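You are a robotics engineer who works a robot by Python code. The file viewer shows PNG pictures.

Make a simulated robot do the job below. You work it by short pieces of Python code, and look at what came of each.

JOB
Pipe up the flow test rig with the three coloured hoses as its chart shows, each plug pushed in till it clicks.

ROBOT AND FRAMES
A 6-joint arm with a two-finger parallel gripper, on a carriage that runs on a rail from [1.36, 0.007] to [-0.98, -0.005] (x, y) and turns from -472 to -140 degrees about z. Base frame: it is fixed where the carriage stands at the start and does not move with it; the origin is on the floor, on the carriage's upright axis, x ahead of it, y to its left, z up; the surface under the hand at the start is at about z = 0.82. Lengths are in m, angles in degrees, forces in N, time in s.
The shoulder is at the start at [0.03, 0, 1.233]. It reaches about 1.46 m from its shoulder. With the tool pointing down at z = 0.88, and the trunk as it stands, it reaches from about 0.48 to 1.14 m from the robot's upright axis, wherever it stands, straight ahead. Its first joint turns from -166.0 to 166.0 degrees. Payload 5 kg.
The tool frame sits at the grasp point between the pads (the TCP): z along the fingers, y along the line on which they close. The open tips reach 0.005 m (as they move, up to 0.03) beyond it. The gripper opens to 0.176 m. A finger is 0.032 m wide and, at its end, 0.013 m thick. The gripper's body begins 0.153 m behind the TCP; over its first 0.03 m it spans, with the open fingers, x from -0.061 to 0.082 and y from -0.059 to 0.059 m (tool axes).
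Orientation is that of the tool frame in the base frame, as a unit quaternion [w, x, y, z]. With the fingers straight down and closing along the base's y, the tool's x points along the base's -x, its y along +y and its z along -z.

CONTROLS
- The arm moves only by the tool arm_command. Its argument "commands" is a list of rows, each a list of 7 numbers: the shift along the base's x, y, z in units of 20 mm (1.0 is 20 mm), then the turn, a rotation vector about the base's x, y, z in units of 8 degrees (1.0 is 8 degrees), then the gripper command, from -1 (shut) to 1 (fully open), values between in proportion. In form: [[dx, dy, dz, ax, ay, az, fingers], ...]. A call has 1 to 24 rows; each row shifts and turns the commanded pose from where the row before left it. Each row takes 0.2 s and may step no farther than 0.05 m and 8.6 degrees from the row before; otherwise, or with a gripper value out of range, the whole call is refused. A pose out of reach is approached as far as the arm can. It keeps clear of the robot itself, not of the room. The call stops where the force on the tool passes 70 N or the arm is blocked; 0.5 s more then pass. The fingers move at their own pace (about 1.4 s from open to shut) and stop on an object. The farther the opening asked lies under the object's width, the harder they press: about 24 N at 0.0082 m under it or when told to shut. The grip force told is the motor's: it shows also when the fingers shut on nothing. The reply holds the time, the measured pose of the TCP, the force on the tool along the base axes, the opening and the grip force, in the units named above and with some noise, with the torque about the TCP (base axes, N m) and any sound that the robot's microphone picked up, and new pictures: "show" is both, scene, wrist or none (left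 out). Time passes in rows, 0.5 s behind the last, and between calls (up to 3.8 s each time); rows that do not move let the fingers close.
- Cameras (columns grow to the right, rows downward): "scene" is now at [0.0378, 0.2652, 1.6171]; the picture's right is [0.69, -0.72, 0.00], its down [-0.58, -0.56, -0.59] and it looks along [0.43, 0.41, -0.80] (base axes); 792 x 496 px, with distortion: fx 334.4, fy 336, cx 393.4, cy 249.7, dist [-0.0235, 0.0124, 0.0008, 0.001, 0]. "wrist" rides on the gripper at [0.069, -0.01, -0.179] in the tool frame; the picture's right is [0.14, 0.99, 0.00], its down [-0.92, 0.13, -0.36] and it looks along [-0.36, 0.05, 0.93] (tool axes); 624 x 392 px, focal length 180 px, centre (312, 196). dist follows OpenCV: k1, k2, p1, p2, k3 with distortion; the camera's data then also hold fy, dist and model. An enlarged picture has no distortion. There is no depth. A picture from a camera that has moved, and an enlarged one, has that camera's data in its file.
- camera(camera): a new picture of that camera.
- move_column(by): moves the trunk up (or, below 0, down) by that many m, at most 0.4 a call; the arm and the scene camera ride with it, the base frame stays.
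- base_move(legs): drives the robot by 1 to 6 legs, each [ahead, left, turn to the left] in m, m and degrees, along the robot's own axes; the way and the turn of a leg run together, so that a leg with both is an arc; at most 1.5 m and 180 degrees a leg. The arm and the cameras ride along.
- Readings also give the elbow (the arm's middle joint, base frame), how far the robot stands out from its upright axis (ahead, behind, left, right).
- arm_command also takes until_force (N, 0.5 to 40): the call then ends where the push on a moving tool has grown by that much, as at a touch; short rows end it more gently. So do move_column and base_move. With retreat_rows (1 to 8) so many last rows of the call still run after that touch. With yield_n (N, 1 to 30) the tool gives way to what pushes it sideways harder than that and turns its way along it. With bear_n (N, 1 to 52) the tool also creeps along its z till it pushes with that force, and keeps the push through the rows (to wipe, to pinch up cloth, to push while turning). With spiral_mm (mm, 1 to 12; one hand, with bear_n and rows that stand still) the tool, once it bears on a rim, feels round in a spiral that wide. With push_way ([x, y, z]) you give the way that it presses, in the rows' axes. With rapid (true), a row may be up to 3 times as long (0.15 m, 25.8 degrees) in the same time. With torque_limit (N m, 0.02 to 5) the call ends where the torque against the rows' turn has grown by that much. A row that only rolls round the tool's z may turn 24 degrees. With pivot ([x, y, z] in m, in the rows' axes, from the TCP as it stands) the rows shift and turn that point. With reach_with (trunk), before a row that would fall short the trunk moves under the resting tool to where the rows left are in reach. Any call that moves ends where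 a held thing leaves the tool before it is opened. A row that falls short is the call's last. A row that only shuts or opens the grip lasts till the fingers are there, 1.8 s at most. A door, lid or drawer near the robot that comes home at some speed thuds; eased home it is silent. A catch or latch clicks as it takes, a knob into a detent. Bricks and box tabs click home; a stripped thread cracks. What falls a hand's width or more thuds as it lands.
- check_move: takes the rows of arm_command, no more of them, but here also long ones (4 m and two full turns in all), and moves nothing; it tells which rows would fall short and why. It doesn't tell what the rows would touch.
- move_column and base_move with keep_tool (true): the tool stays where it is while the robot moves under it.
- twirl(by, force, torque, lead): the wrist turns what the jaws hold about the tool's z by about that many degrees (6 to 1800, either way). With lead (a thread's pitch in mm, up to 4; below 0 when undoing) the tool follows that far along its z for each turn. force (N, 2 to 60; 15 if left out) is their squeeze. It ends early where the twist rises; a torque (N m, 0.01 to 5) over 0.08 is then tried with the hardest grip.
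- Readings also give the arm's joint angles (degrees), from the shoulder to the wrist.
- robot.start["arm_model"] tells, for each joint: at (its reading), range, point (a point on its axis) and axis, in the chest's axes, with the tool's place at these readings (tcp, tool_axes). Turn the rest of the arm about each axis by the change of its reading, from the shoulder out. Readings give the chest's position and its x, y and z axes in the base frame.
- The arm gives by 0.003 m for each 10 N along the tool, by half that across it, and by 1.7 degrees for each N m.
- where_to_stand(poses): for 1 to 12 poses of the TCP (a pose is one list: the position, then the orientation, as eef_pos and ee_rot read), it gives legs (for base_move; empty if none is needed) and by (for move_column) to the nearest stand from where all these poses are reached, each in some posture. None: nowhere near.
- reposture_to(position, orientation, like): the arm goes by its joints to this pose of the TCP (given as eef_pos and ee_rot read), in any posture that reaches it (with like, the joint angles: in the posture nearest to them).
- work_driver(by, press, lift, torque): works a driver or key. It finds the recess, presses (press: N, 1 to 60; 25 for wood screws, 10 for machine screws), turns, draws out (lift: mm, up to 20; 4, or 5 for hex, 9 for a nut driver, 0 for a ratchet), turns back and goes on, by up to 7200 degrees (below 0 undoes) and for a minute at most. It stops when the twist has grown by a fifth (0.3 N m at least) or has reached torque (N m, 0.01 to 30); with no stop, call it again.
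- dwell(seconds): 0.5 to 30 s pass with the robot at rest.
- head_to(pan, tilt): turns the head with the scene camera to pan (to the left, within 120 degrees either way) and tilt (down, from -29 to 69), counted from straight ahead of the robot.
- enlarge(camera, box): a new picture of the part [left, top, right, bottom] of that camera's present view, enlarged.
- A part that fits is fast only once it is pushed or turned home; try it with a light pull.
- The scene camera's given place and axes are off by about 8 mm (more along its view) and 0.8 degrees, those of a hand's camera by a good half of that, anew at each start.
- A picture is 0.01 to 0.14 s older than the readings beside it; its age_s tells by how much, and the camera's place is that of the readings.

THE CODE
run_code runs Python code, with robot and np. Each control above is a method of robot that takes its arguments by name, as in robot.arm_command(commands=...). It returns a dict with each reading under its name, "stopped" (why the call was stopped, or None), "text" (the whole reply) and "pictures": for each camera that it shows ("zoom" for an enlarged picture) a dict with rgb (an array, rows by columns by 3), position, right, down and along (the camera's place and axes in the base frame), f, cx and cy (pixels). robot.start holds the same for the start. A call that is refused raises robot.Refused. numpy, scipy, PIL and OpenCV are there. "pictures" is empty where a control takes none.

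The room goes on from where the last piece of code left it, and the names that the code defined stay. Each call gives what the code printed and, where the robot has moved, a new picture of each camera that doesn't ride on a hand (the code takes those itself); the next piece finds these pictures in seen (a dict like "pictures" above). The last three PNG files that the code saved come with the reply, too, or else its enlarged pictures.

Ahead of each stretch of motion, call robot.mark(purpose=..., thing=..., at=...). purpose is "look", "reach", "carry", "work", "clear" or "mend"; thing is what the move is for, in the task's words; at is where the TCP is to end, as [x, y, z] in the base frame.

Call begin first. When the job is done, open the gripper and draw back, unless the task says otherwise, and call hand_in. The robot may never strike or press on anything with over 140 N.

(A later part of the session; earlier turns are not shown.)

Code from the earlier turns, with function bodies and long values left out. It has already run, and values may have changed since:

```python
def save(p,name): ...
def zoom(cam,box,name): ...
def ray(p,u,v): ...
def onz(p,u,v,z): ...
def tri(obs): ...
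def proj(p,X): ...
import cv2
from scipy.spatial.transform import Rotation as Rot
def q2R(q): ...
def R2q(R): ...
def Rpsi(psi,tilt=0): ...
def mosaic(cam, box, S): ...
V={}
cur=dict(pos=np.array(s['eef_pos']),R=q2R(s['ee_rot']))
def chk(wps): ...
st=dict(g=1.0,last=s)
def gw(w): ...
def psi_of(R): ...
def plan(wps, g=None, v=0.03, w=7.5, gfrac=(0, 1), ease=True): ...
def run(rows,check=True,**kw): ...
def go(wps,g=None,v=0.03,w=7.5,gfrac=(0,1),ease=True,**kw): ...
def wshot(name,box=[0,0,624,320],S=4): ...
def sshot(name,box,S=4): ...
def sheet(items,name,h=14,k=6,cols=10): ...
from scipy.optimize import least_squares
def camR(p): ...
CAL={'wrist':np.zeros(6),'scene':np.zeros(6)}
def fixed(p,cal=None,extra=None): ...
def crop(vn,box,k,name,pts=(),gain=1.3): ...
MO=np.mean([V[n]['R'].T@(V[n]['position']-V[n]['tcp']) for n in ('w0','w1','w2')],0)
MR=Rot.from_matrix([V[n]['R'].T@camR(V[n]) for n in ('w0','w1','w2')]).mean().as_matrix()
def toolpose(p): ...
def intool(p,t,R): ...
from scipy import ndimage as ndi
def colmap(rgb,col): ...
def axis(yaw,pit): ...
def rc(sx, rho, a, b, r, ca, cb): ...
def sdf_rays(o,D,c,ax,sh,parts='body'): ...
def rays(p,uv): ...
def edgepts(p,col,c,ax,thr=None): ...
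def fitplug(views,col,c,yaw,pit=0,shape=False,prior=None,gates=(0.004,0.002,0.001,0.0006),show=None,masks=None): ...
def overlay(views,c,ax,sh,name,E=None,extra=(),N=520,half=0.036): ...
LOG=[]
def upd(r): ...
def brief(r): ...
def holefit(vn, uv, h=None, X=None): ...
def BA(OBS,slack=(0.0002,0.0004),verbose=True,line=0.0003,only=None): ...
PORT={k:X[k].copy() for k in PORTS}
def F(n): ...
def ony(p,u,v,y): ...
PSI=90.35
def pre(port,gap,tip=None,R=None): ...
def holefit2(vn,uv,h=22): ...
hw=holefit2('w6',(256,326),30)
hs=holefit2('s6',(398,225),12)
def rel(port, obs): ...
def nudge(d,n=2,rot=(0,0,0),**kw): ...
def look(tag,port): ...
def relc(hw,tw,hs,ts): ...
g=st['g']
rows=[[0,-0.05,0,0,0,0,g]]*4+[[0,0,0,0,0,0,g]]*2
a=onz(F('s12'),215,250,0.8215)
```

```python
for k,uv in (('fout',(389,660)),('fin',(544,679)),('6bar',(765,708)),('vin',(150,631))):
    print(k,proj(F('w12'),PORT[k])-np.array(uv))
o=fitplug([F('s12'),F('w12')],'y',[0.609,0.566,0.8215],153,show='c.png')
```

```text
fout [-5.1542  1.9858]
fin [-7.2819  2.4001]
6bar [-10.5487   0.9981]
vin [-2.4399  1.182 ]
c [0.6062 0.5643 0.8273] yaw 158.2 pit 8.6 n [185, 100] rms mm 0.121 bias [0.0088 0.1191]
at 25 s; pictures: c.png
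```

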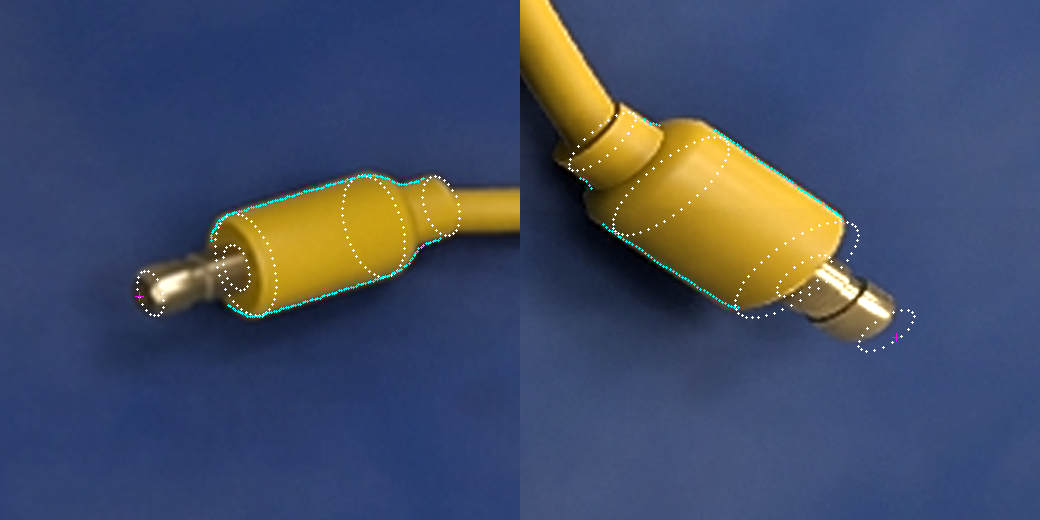

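```python
EXTRA={}
def F(n): return fixed(V[n],None,EXTRA.get(n))
def register(vn,obs,sp=0.001,sr=0.006,px=0.7):
    def res(e):
        p=fixed(V[vn],None,e)
        return np.r_[np.concatenate([(proj(p,Xk)-np.array(uv))/px for Xk,uv in obs]),e[:3]/sp,e[3:]/sr]
    o=least_squares(res,np.zeros(6),x_scale=0.001); EXTRA[vn]=o.x
    print(vn,'shift mm',np.round(o.x[:3]*1e3,2),'deg',np.round(np.degrees(o.x[3:]),2),'res',np.round(o.fun[:-6]*px,1))
obs=[(PORT[k],holefit('w12',uv,22)) for k,uv in (('fout',(389,660)),('fin',(544,679)),('6bar',(765,708)),('vin',(150,631)))]
register('w12',obs)
print(proj(F('s12'),PORT['fin']),holefit('s12',(28,112),12),proj(F('s12'),PORT['fout']),holefit('s12',(115,37),12))
o=fitplug([F('s12'),F('w12')],'y',[0.607,0.565,0.825],156,5,show='c.png')
```

```text
w12 shift mm [0.94 0.64 1.04] deg [-0.18 -0.3   0.05] res [-0.8 -0.1  0.3  0.  -0.1 -0.   0.8  0.2]
[ 26.763  112.1506] (np.float64(27.11873531714957), np.float64(112.60052858261551)) [113.7729  35.9771] (np.float64(113.58799559471366), np.float64(37.01420704845815))
c [0.6082 0.5655 0.8244] yaw 158.1 pit 8.3 n [184, 163] rms mm 0.111 bias [0.0307 0.1011]
at 25 s; pictures: c.png
```

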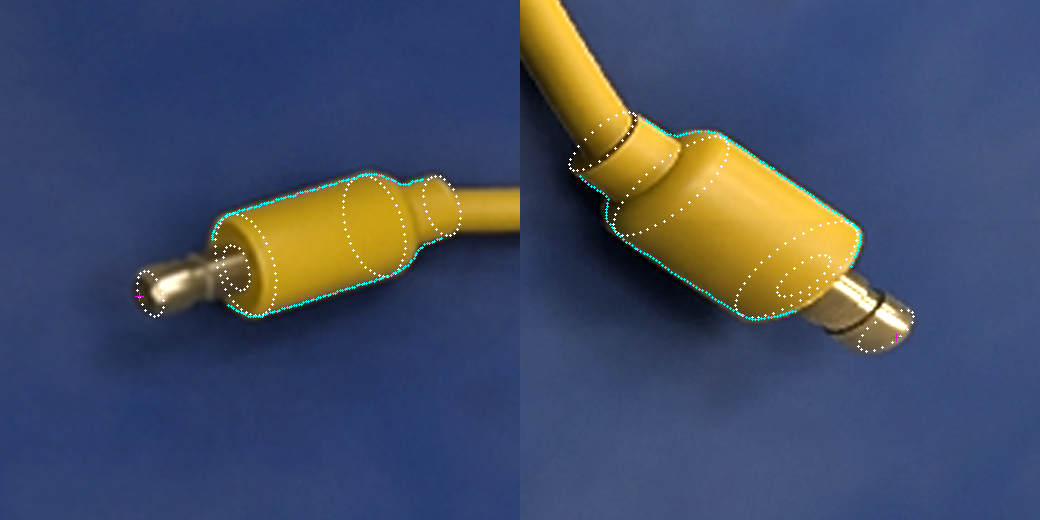

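```python
BACK=0.0215; TABLE=0.8145
def grasp_pose(c,yaw,pit,clear=0.0006):
    R=Rpsi(yaw,-pit); a=np.radians(pit)
    zmin=TABLE+0.0345*np.cos(a)+0.016*abs(np.sin(a))+clear
    zt=max((zmin-c[2]+BACK*np.sin(a))/np.cos(a),0.024)
    return c-R@np.array([-BACK,0.0004,zt]),R,zt
def release(w=0.033):
    return [[0,0,0,0,0,0,gw(w)]]
q,Rg,zt=grasp_pose(o[0],o[1],o[2]); print(q,zt)
robot.mark(purpose='clear',thing='yellow plug in TEST VALVE OUT',at=[0.83,0.64,0.925])
r=run(release(),check=False)
robot.mark(purpose='reach',thing='yellow hose, second plug',at=[float(x) for x in q])
up=q-Rg[:,2]*0.05
r=go([([0.828,0.640,0.922],Rpsi(91)),([0.74,0.595,0.935],Rpsi(122,-4)),(up,Rg)],v=0.028,w=7)
wshot('w13',[100,60,524,320],4); sshot('s13',[400,150,532,290],6)
```

```text
[0.6322 0.5563 0.8516] 0.030585372665008177
t 26.8 pos [0.8324 0.654  0.8921] (read [0.8314, 0.6546, 0.8916] ) psi 90.52 z [ 0.0015  0.0028 -1.    ] F [0.0, 0.2, 1.2] T [0.05, 0.01, -0.01] w 0.0335 0.0 stop None
    ['mean force: [-0.12, 0.51, -0.18]', 'joint angles: [-39.2, 67.1, 0.0, 56.2, 0.0, 56.6, -51.3]']
t 29.7 pos [0.6381 0.5527 0.9018] (read [0.6391, 0.5508, 0.9023] ) psi 158.07 z [-0.1326  0.0537 -0.9897] F [-0.3, -0.9, 0.5] T [-0.05, -0.08, -0.02] w 0.0335 0.1 stop None
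    ['joint angles: [-39.3, 52.3, 0.0, 93.4, 11.4, 38.9, -128.0]']
at 30 s; pictures: scene, w13.png, s13.png
```

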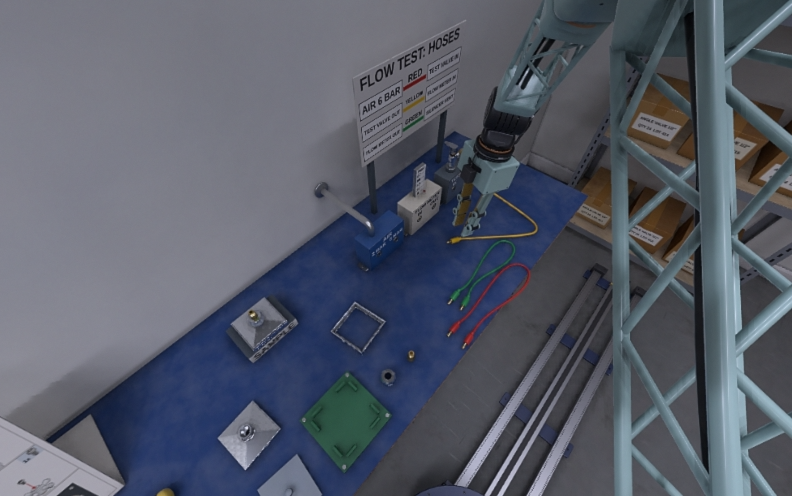

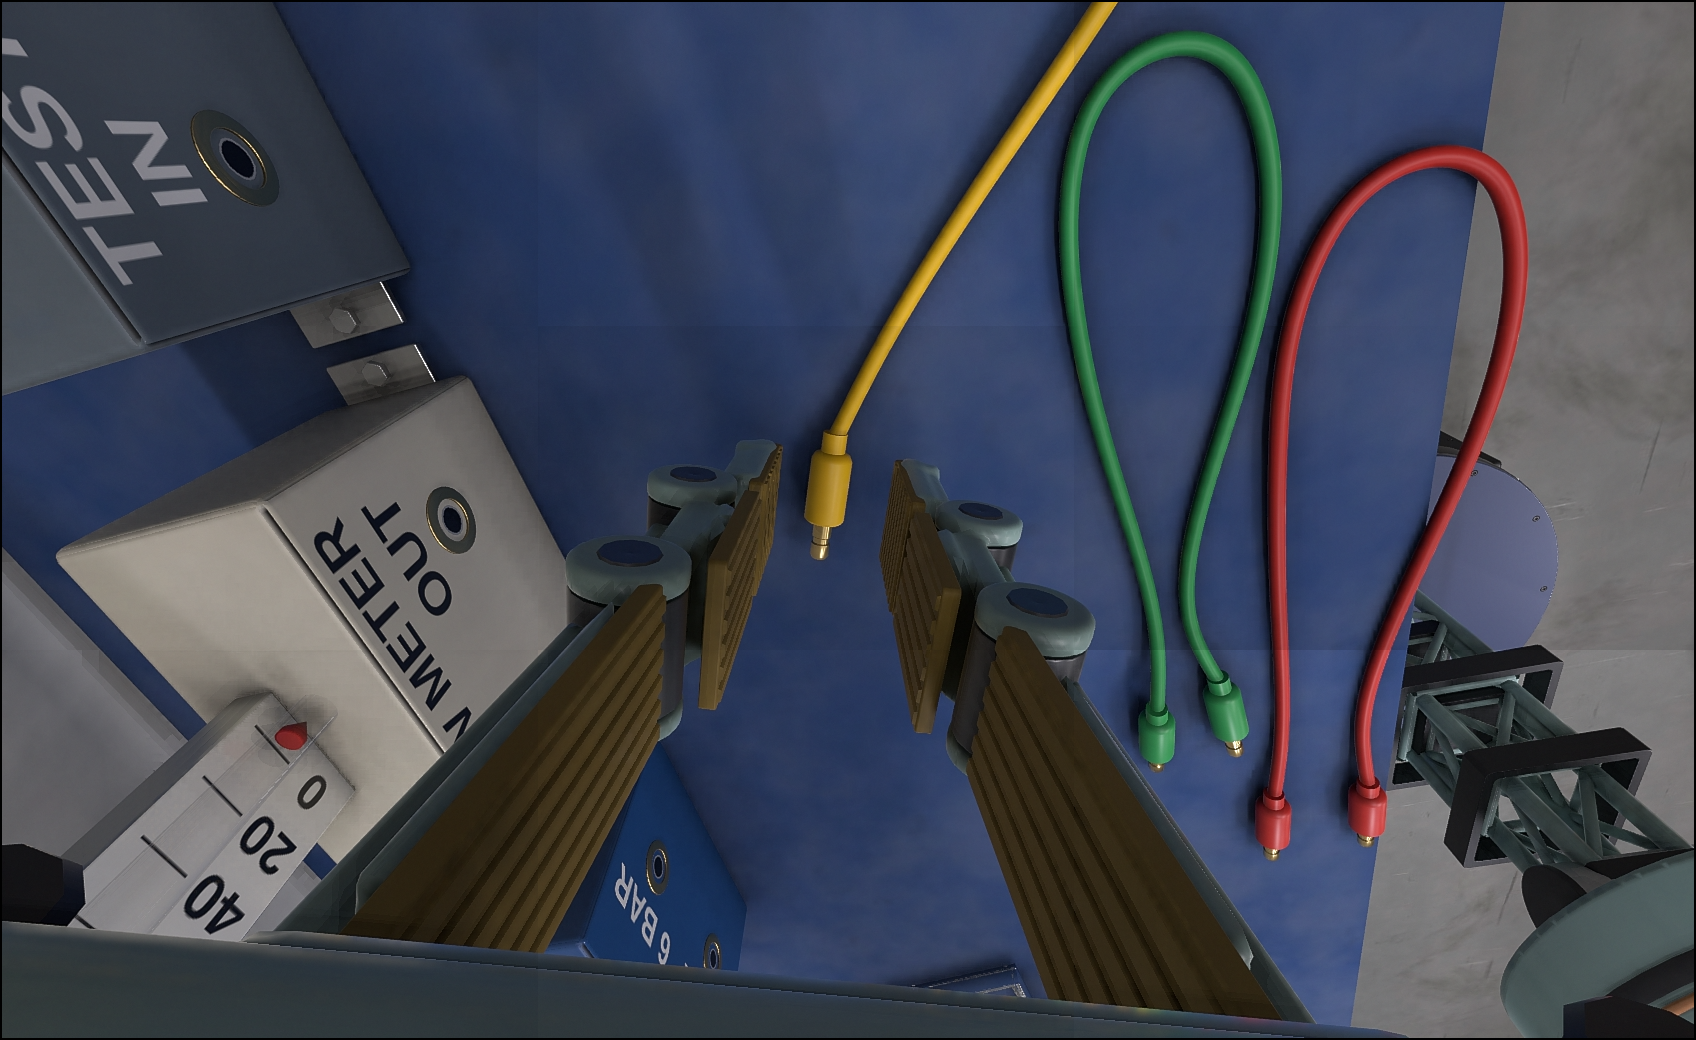

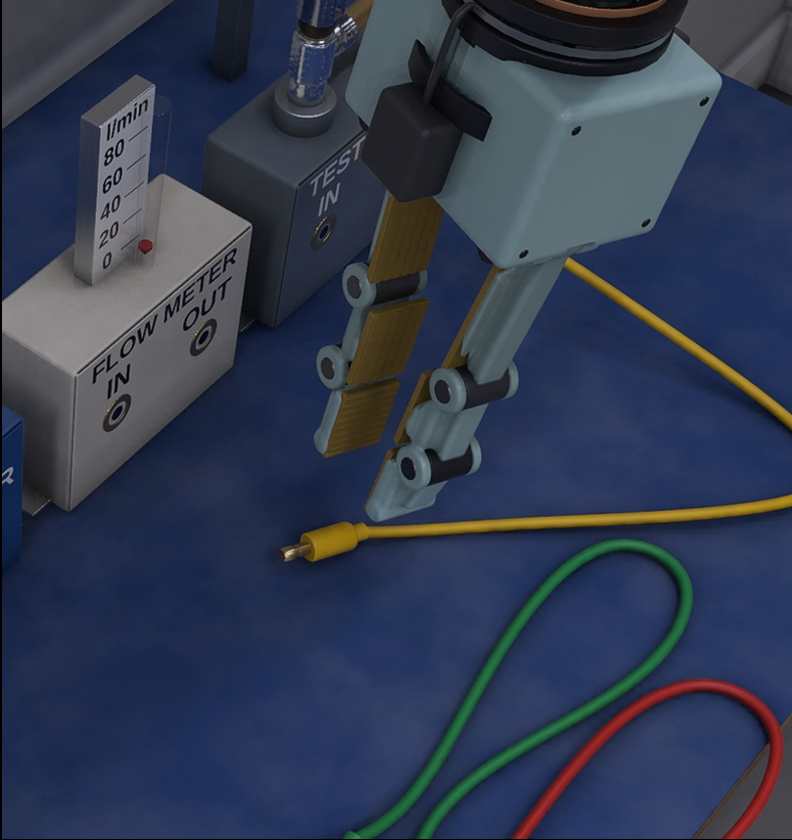

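```python
def autoreg(vn,ports,h=24):
    obs=[]
    for k in ports:
        u=proj(fixed(V[vn]),PORT[k]); obs.append((PORT[k],holefit(vn,u,h))); print(k,np.round(u,1),np.round(obs[-1][1],1))
    register(vn,obs)
obs=[(PORT[k],holefit('w13',uv,h)) for k,uv,h in (('fout',(452,520),24),('vin',(237,158),30),('6bar',(658,866),20),('2bar',(713,957),16))]
register('w13',obs)
o=fitplug([F('s13'),F('w13'),F('w12')],'y',o[0],o[1],o[2],show='c.png')
def truetool(vn):
    # tool pose as the registered picture gives it
    p=F(vn); c=CAL['wrist']; Rc=camR(p)@Rot.from_rotvec(c[3:]).as_matrix().T; pos=p['position']-Rc@c[:3]
    R=Rc@MR.T; return pos-R@MO,R
t,R=truetool('w13'); print(t-cur['pos'],R[:,2],cur['R'][:,2])
q,Rg,zt=grasp_pose(o[0],o[1],o[2]); print(q,zt)
```

```text
w13 shift mm [-0.23 -1.44 -0.5 ] deg [0.05 0.08 0.14] res [-0.3 -0.7  0.1  0.2  0.   0.2  0.2  0.2]
c [0.6081 0.5657 0.8245] yaw 158.0 pit 8.4 n [183, 186, 162] rms mm 0.130 bias [0.0326 0.1281 0.1031] 
[ 0.0016 -0.0004 -0.0004] [-0.1324  0.0513 -0.9899] [-0.1326  0.0537 -0.9897]
[0.6321 0.5564 0.8516] 0.030505565146213637
at 30 s; pictures: c.png
```

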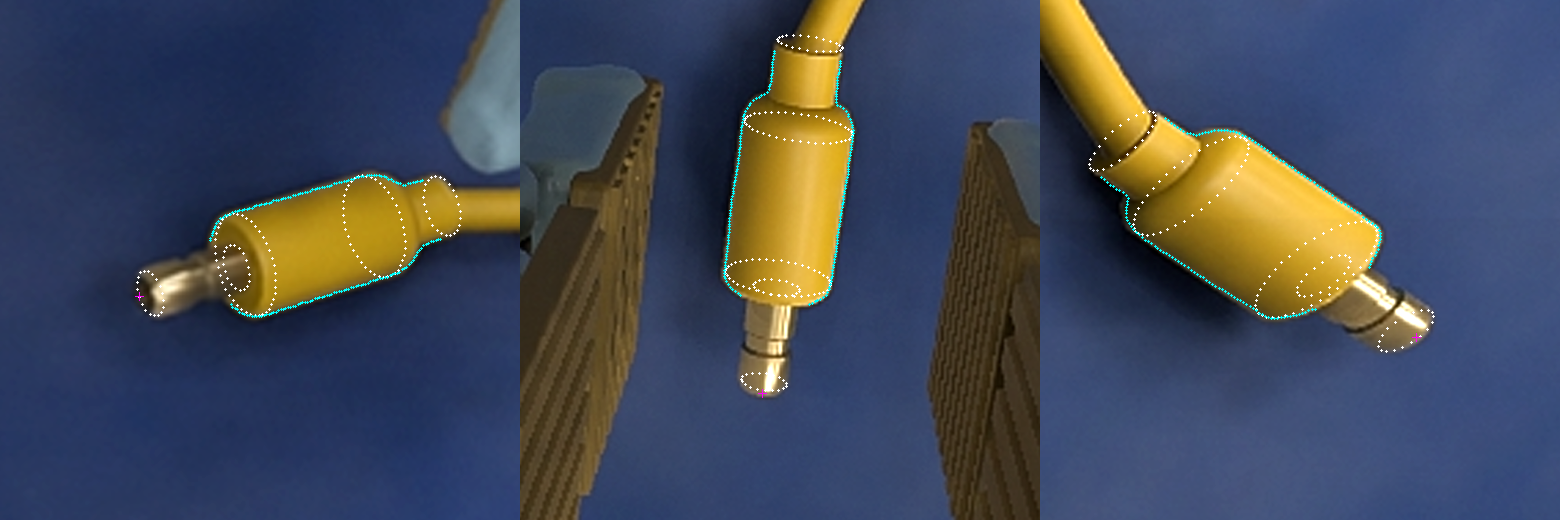

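```python
cur['pos'],cur['R']=t,R
def descend_grip(q,Rg):
    rows=plan([(q-Rg[:,2]*0.009,Rg)],v=0.018)
    r=run(rows)
    d=Rg[:,2]*0.002/0.02; g=st['g']
    r=run([[float(x) for x in d]+[0,0,0,g]]*3+[[float(x)/2 for x in d]+[0,0,0,g]]*6,check=False,until_force=3)
    return r
r=descend_grip(q,Rg)
wshot('w14',[260,165,364,230],6)
```

```text
t 30.9 pos [0.6311 0.5562 0.8604] (read [0.6317, 0.5546, 0.8595] ) psi 157.96 z [-0.1357  0.0521 -0.9894] F [0.5, 0.1, -0.1] T [0.01, 0.01, 0.01] w 0.0335 0.1 stop None
    ['joint angles: [-39.7, 55.1, 0.0, 93.6, 12.3, 36.1, -128.4]']
t 32.9 pos [0.63   0.5564 0.8514] (read [0.6331, 0.5572, 0.852] ) psi 157.85 z [-0.1341  0.051  -0.9897] F [0.1, -0.6, 0.1] T [0.01, -0.04, 0.0] w 0.0335 0.0 stop stopped in row 8: the force on the tool changed by as much as was asked; the commanded pose now lies on the row's line, as far along as the tool got
    ['joint angles: [-39.8, 55.7, 0.0, 93.5, 12.5, 35.6, -128.6]', "stopped in row 8: the force on the tool changed by as much as was asked; the commanded pose now lies on the row's line, as far along as the tool got"]
at 33 s; pictures: scene, w14.png
```

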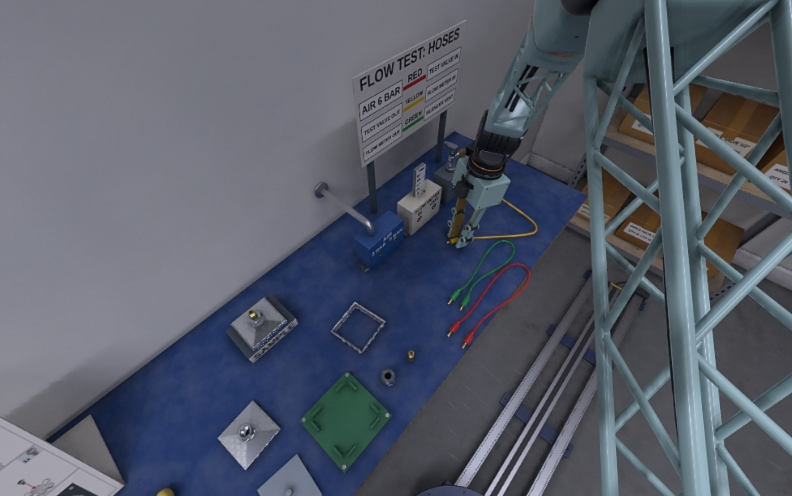

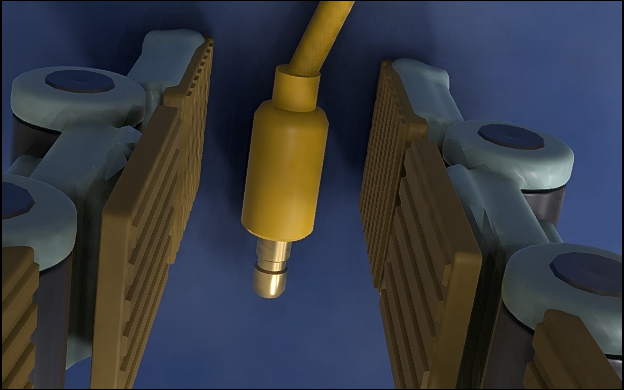

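```python
def upd(r):
    st['last']=r
    p=robot.camera(camera='wrist')['pictures']['wrist']
    t,R=toolpose(p); a=np.array(r['eef_pos']);Ra=q2R(r['ee_rot'])
    cur['pos']=(t+a)/2;cur['R']=Rot.from_matrix([R,Ra]).mean().as_matrix()
    LOG.append((a,Ra,t,R))
def grip():
    g=st['g']; return run([[0,0,0.015,0,0,0,g-0.08],[0,0,0,0,0,0,-1]],check=False)
r=grip()
wshot('w15',[260,165,364,230],6); sshot('s15',[400,200,532,283],6)
```

```text
t 33.8 pos [0.6318 0.5565 0.8516] (read [0.6333, 0.5569, 0.8519] ) psi 157.88 z [-0.1342  0.0509 -0.9896] F [0.2, 0.5, -0.4] T [-0.04, -0.02, -0.01] w 0.0148 23.2 stop None
    ['joint angles: [-39.8, 55.7, 0.0, 93.5, 12.5, 35.5, -128.6]']
at 34 s; pictures: scene, w15.png, s15.png
```

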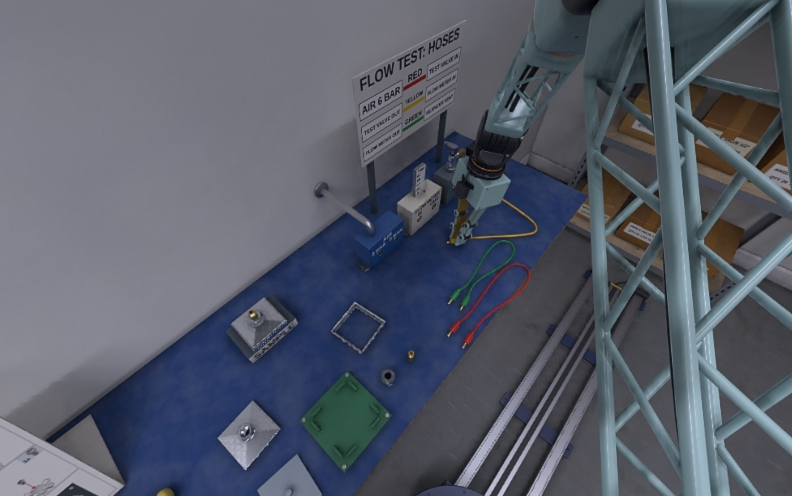

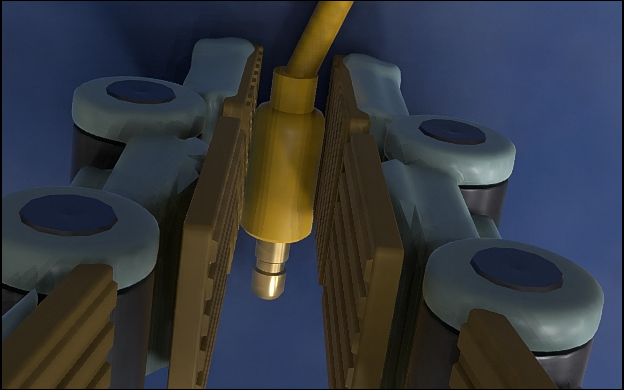

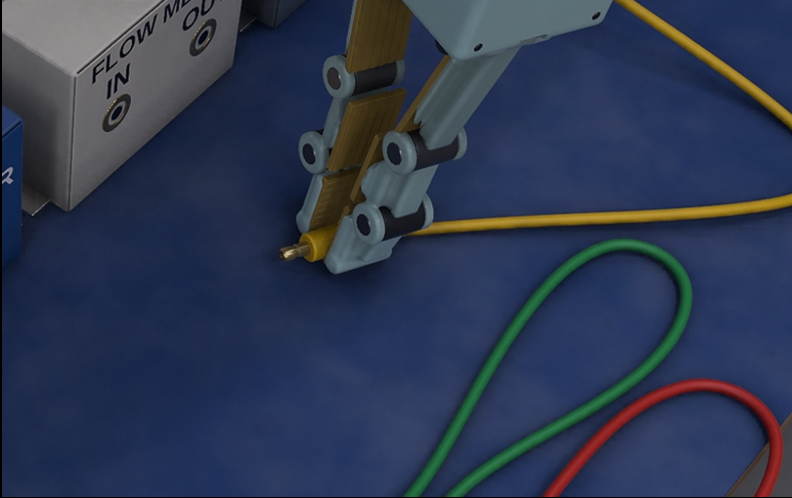

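```python
TIP=np.array([-0.039,0.0003,0.0305])
q=pre('fin',0.006); print(q)
robot.mark(purpose='carry',thing='yellow hose plug to FLOW METER IN',at=[float(q[0]),float(q[1])+0.022,float(q[2])])
def approach_rows(wps,q,v=0.022,w=6.5):
    ax=axis(np.radians(PSI),0)
    rows=plan(wps+[(q-ax*0.012,Rpsi(PSI))],v=v,w=w)
    g=rows[-1][6]
    return rows+[[float(x) for x in ax*d/0.02]+[0,0,0,g] for d in (0.006,0.004,0.002)]
r=run(approach_rows([([0.626,0.562,0.882],Rpsi(148,-6)),([0.596,0.592,0.897],Rpsi(108,-1))],q))
look('16','fin')
```

```text
[0.5859 0.6289 0.8945]
t 37.1 pos [0.5864 0.6276 0.8936] (read [0.5867, 0.6277, 0.8937] ) psi 90.47 z [ 0.0045  0.0018 -1.    ] F [0.5, 0.7, 0.1] T [0.0, -0.01, 0.03] w 0.0148 23.5 stop None
    ['joint angles: [-48.5, 52.3, 0.0, 94.3, -0.2, 33.2, -41.8]']
crop ('w16', 's16', 308, 244, 'fin')
at 38 s; pictures: scene, w16.png, s16.png, a.png
```

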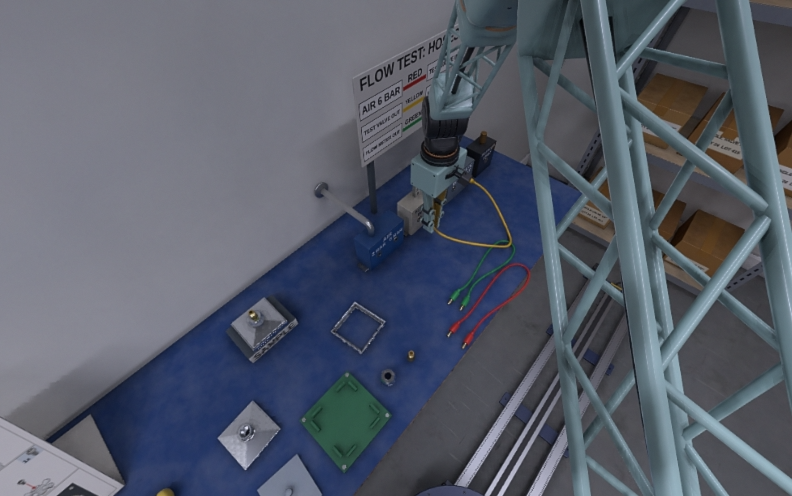

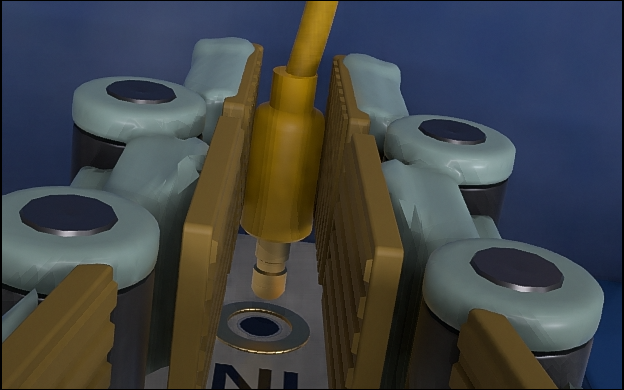

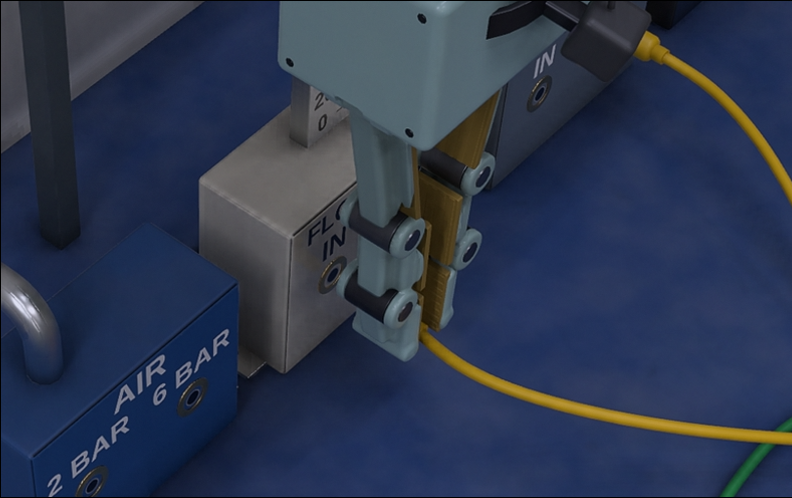

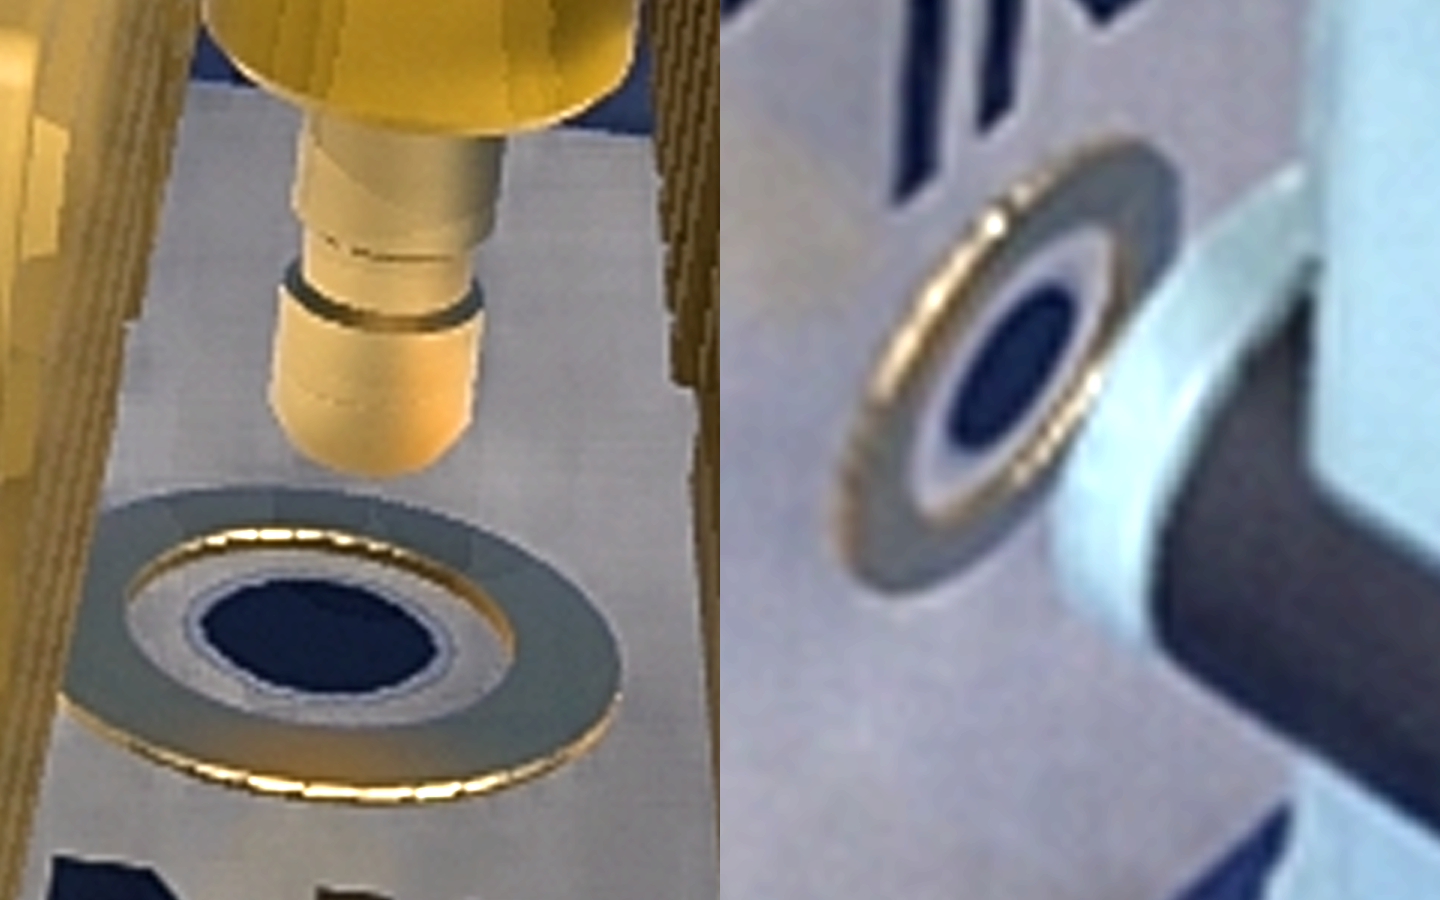

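```python
def hubfit(vn,uv,h=12):
    return np.array(uv,float)
def rel1(hw,tw,zrel):
    wv,sv,ox,oy,port=st['crop']; cw=lambda q:np.array((206+q[0]/6,220+q[1]/6))
    p=F(wv); d=proj(p,PORT[port])-cw(hw); x=onz(p,*(cw(tw)+d),PORT[port][2]+zrel*1e-3)
    Rz=Rot.from_euler('z',PSI-90,degrees=True).as_matrix(); return Rz.T@(x-PORT[port])*1e3
print(rel1((318,636),(372,379),-0.9))
# hub check: step 6 (tip known) against now
for wv,sv,hw_,hs_,a,b in (('w6','s6',hw,hs,(483.5,244),(533,191)),('w16','s16',(206+318/6,220+636/6),(308+(1012-720)/12,244+367/12),(403.5,310.5),(470,248))):
    port='vout' if wv=='w6' else 'fin'
    print(rel(port,[(wv,hw_,(449,131)),(sv,hs_,a)])[0]*1e3,rel(port,[(wv,hw_,(139,92)),(sv,hs_,b)])[0]*1e3)
sheet([('a','s6',(483.5,244)),('b','s6',(533,191)),('a','s16',(403.5,310.5)),('b','s16',(470,248))],'sheet.png',h=20,k=8,cols=4)
```

```text
[ -0.6278 -10.097   -0.9   ]
[-25.223  -63.5016  41.3062] [ 24.3373 -62.5224  43.6656]
[-24.8095 -62.1424  40.9716] [ 25.0507 -62.6703  44.142 ]
at 38 s; pictures: sheet.png
```

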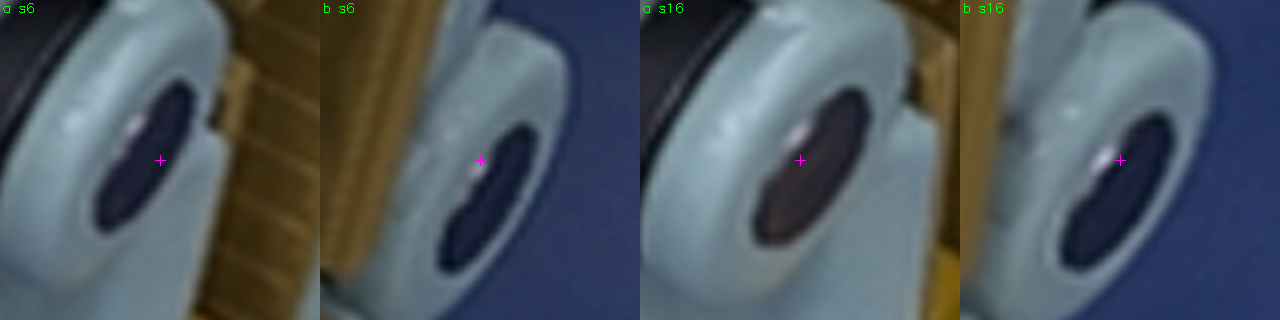

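```python
def hubrel(wv,sv,port,hw_,hs_,a,b):
    A=rel(port,[(wv,hw_,(449,131)),(sv,hs_,a)])[0]*1e3;B=rel(port,[(wv,hw_,(139,92)),(sv,hs_,b)])[0]*1e3
    print(A,B); return (A+B)/2
H6=hubrel('w6','s6','vout',hw,hs,(481.5,243.6),(534,195.8))
H16=hubrel('w16','s16','fin',(206+318/6,220+636/6),(308+(1012-720)/12,244+367/12),(404.9,311.4),(469.6,251.9))
TIP1=np.array([-1.0,-12.0,2.5])-H6
print(TIP1,H16+TIP1+[0,1.5,-2.9])
```

```text
[-25.3743 -62.8921  40.9451] [ 24.7821 -62.6184  40.8707]
[-24.7321 -62.5227  40.9008] [ 25.5083 -62.0512  40.8909]
[ -0.7039  50.7553 -38.4079] [ -0.3158 -10.0317  -0.4121]
at 38 s; pictures: none, as the robot has not moved
```

```python
def push(off,port):
    # off: dome centre minus socket in mm
    g=st['g']; Rz=Rot.from_euler('z',PSI-90,degrees=True).as_matrix()
    row=lambda d:[float(x) for x in Rz@np.array(d)*1e-3/0.02]+[0,0,0,g]
    gap=-off[1]-3.2
    rows=[row([-off[0]/2,gap/3,-off[2]/2])]*2+[row([0,gap/3,0])]+[row([0,2.5,0])]*3
    y0=cur['pos'][1]
    r=run(rows,check=False,until_force=8)
    depth=(cur['pos'][1]-y0)*1e3-gap; print('depth',depth)
    if r['stopped'] and depth<3.5: print('stopped at the mouth'); return r,False
    r=run([row([0,2.2,0])]*10,check=False,until_force=25)
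    print('depth',(cur['pos'][1]-y0)*1e3-gap)
    return r,'snap' in r['text'] or 'click' in r['text']
robot.mark(purpose='work',thing='push yellow plug into FLOW METER IN',at=[0.5865,0.6505,0.8943])
r,ok=push([-0.45,-10.05,-0.6],'fin'); print(ok)
look('17','fin')
```

```text
t 39.8 pos [0.5866 0.6386 0.8943] (read [0.5859, 0.6391, 0.8936] ) psi 90.27 z [ 0.0061 -0.0013 -1.    ] F [2.2, -0.5, -3.1] T [-0.06, -0.05, -0.08] w 0.0148 23.4 stop stopped in row 6: the force on the tool changed by as much as was asked; the commanded pose now lies on the row's line, as far along as the tool got
    ['joint angles: [-49.1, 52.7, 0.0, 93.0, -0.5, 34.1, -40.9]', "stopped in row 6: the force on the tool changed by as much as was asked; the commanded pose now lies on the row's line, as far along as the tool got"]
depth 4.149948364378454
t 42.4 pos [0.587  0.6523 0.8937] (read [0.5872, 0.6524, 0.8936] ) psi 90.05 z [ 0.0027 -0.0126 -0.9999] F [4.5, -2.6, -1.3] T [-0.19, -0.1, -0.04] w 0.0148 23.8 stop stopped in row 10: the force on the tool changed by as much as was asked; the commanded pose now lies on the row's line, as far along as the tool got
    ['joint angles: [-49.7, 53.5, 0.0, 90.9, -1.0, 36.0, -39.5]', 'heard: snap', "stopped in row 10: the force on the tool changed by as much as was asked; the commanded pose now lies on the row's line, as far along as the tool got"]
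depth 17.893876048754386
True
crop ('w17', 's17', 310, 243, 'fin')
at 42 s; pictures: scene, w17.png, s17.png, a.png
```

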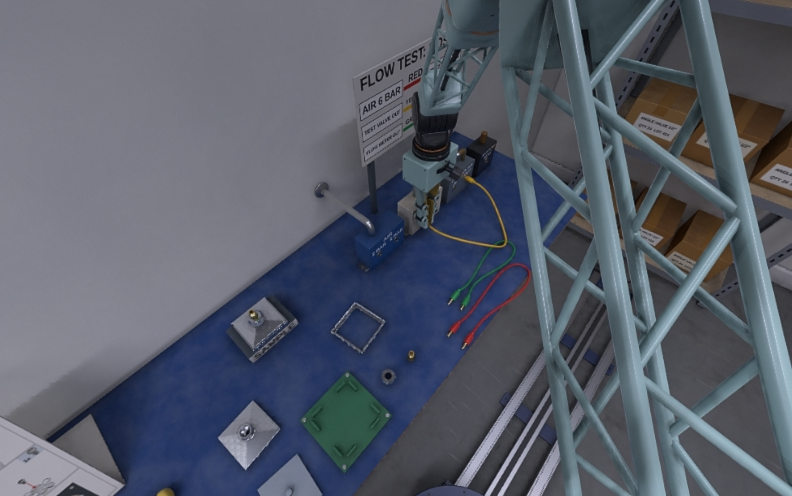

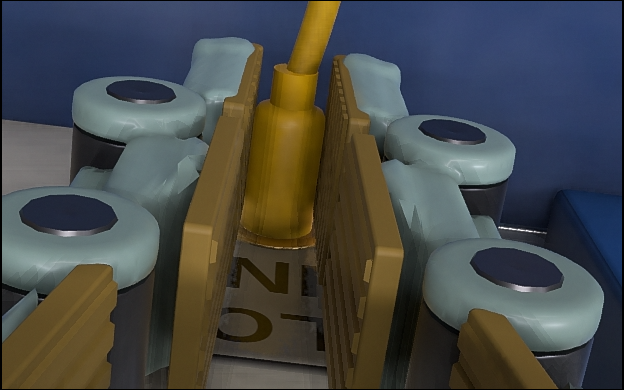

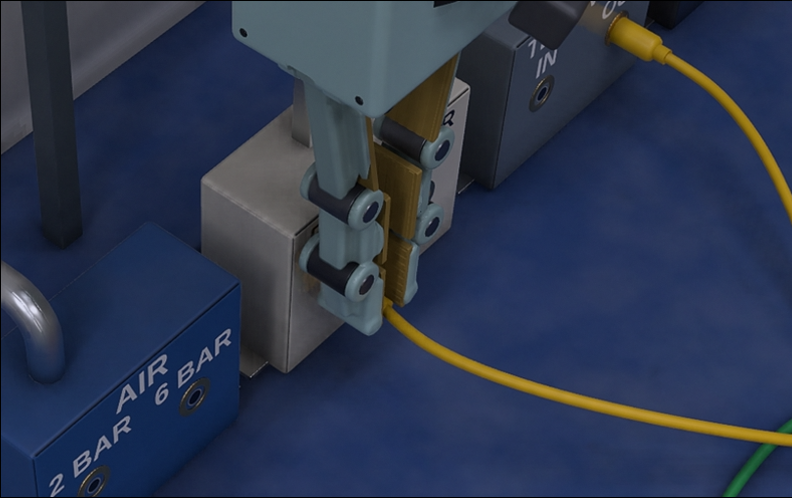

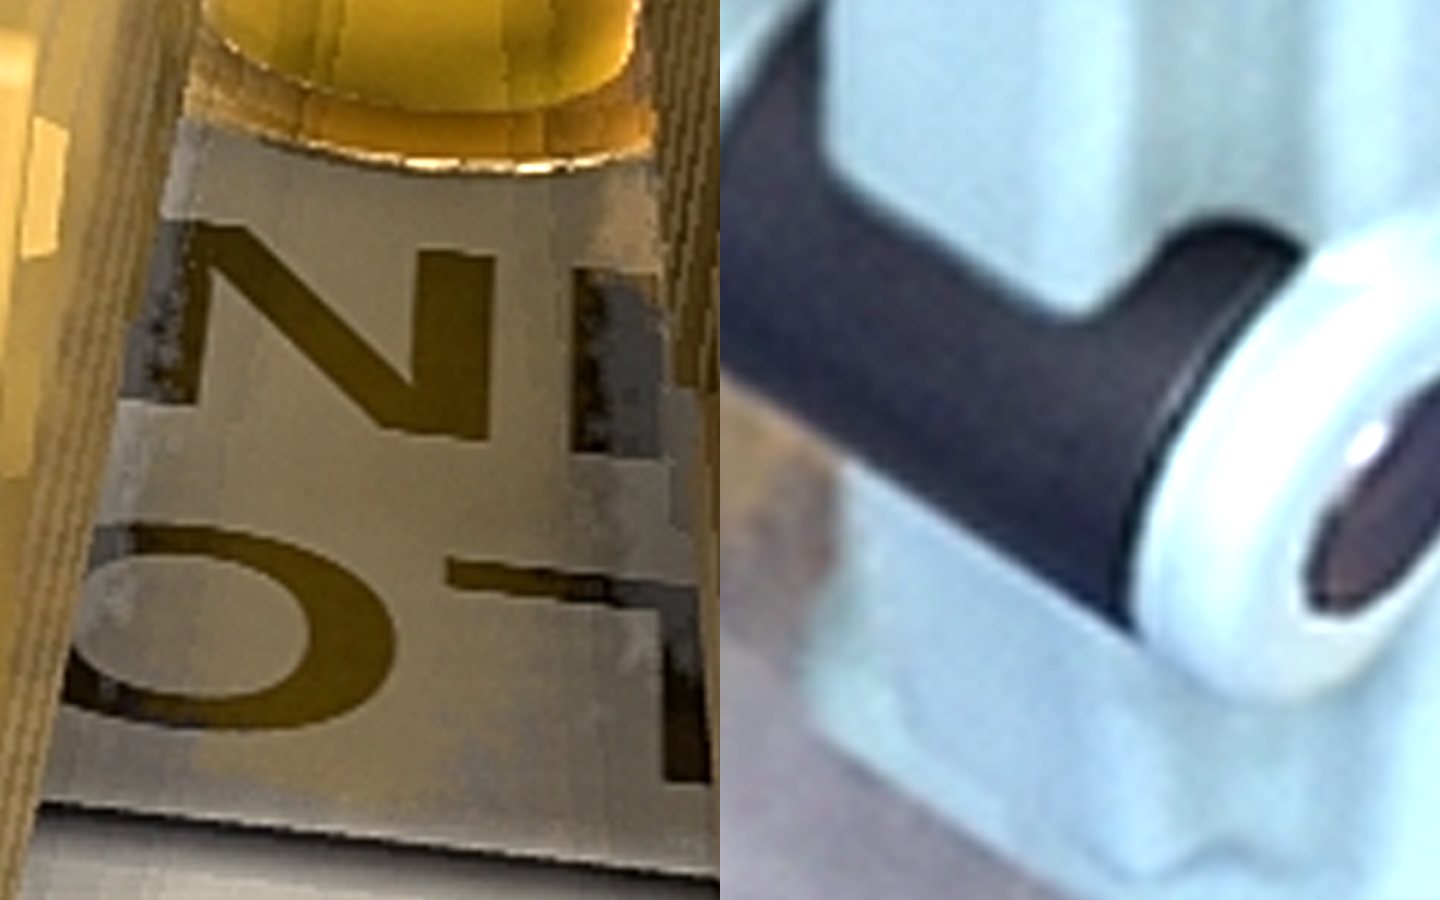

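```python
def pull(port,thing):
    g=st['g']; p=cur['pos']
    robot.mark(purpose='work',thing=thing,at=[float(p[0]),float(p[1])-0.001,float(p[2])])
    return run([[0,-0.05,0,0,0,0,g]]*3+[[0,-0.025,0,0,0,0,g]]+[[0,0,0,0,0,0,g]]*2,check=False,until_force=11)
r=pull('fin','light pull on yellow plug in FLOW METER IN')
wshot('w18',[0,0,624,260],3); sshot('s18',[400,160,560,360],5)
```

```text
t 43.8 pos [0.5873 0.6521 0.8934] (read [0.5872, 0.652, 0.8932] ) psi 90.08 z [ 0.0058  0.0031 -1.    ] F [1.2, 5.7, -4.5] T [-0.03, -0.05, -0.02] w 0.0148 23.2 stop None
    ['mean force: [2.44, 5.98, -3.7]', 'joint angles: [-49.5, 53.2, 0.0, 91.7, -0.2, 34.7, -40.4]']
at 44 s; pictures: scene, w18.png, s18.png
```

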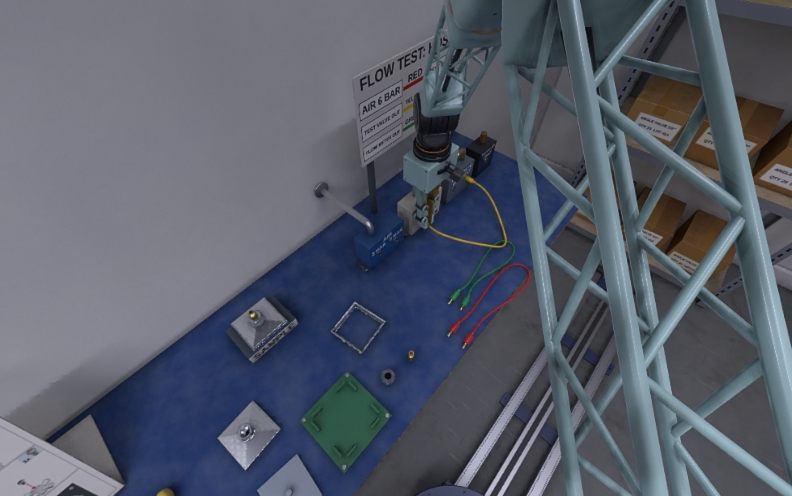

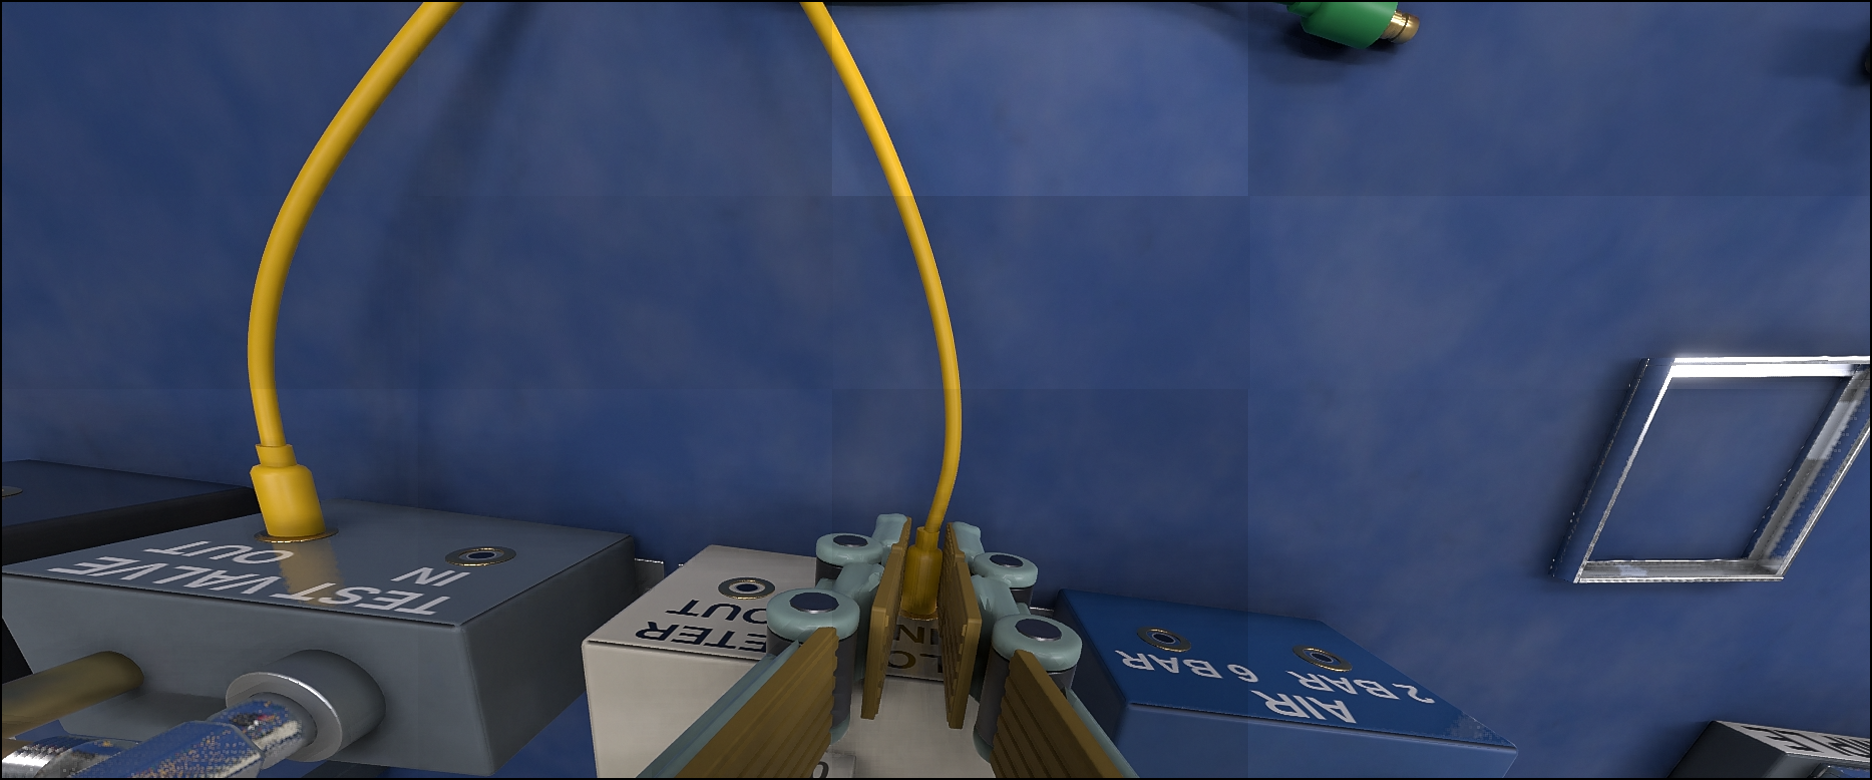

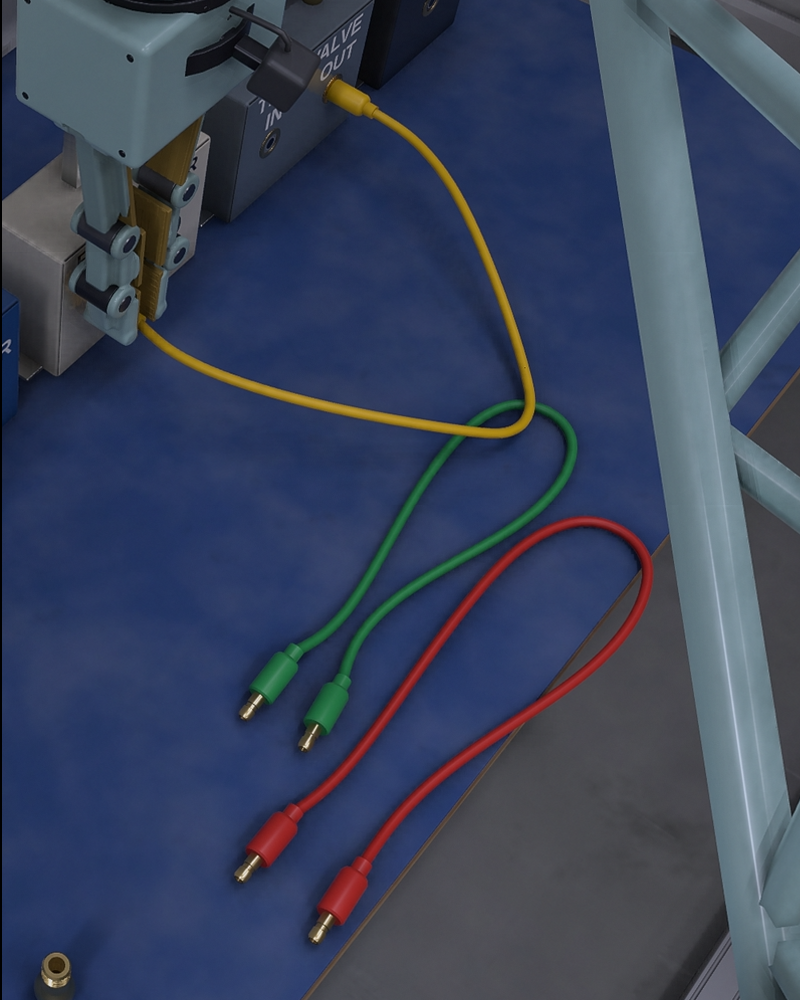

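```python
c2=onz(F('s18'),259,698,0.8215); c1=onz(F('s18'),316,727,0.8215); print(c1,c2)
og2=fitplug([F('s18'),F('w13'),F('w5')],'g',c2,178,show='a.png')
og1=fitplug([F('s18'),F('w13'),F('w5')],'g',c1,195,show='b.png')
from scipy.spatial import cKDTree
def skel(p,col,thr=None):
    m,th=colmap(cv2.GaussianBlur(p['rgb'],(0,0),0.8),col); b=m>(th if thr is None else thr)
    d=ndi.distance_transform_edt(b); mx=((d>=np.roll(d,1,0))&(d>=np.roll(d,-1,0))|(d>=np.roll(d,1,1))&(d>=np.roll(d,-1,1)))&(d>=0.8*ndi.maximum_filter(d,5))&(d>2)
    return np.argwhere(mx)[:,::-1].astype(float)
def trace(pa,uvs,pb,col,zs=np.arange(0.812,0.96,0.001)):
    T=cKDTree(skel(pb,col))
    for uv in uvs:
        Xs=[onz(pa,*uv,z) for z in zs]; d,_=T.query([proj(pb,x) for x in Xs]); i=d.argmin(); print(uv,Xs[i],round(d[i],1))
trace(F('s18'),[(175,353),(225,379),(300,400),(370,417),(420,143),(460,202),(490,270),(512,330)],F('w18'),'y')
print([onz(F('s18'),*uv,0.825) for uv in ((440,427),(505,433),(529,400))])
```

```text
[0.4586 0.4134 0.8215] [0.4522 0.446  0.8215]
c [0.4534 0.4467 0.8213] yaw 181.8 pit -11.2 n [162, 106, 134] rms mm 0.166 bias [-0.2298 -0.071  -0.0096] 
c [0.4585 0.4138 0.8213] yaw 189.9 pit -0.1 n [164, 126, 206] rms mm 0.177 bias [-0.2296 -0.0321 -0.0947] 
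(175, 353) [0.5829 0.6116 0.86  ] 0.7
(225, 379) [0.5891 0.5789 0.857 ] 0.3
(300, 400) [0.6065 0.5375 0.856 ] 0.7
(370, 417) [0.6294 0.5028 0.848 ] 0.8
(420, 143) [0.8327 0.6059 0.857 ] 0.2
(460, 202) [0.7991 0.5549 0.862 ] 0.4
(490, 270) [0.7742 0.5137 0.849 ] 0.3
(512, 330) [0.77   0.4862 0.817 ] 22.2
[array([0.6685, 0.4749, 0.825 ]), array([0.6905, 0.4439, 0.825 ]), array([0.7216, 0.4467, 0.825 ])]
at 44 s; pictures: a.png, b.png
```

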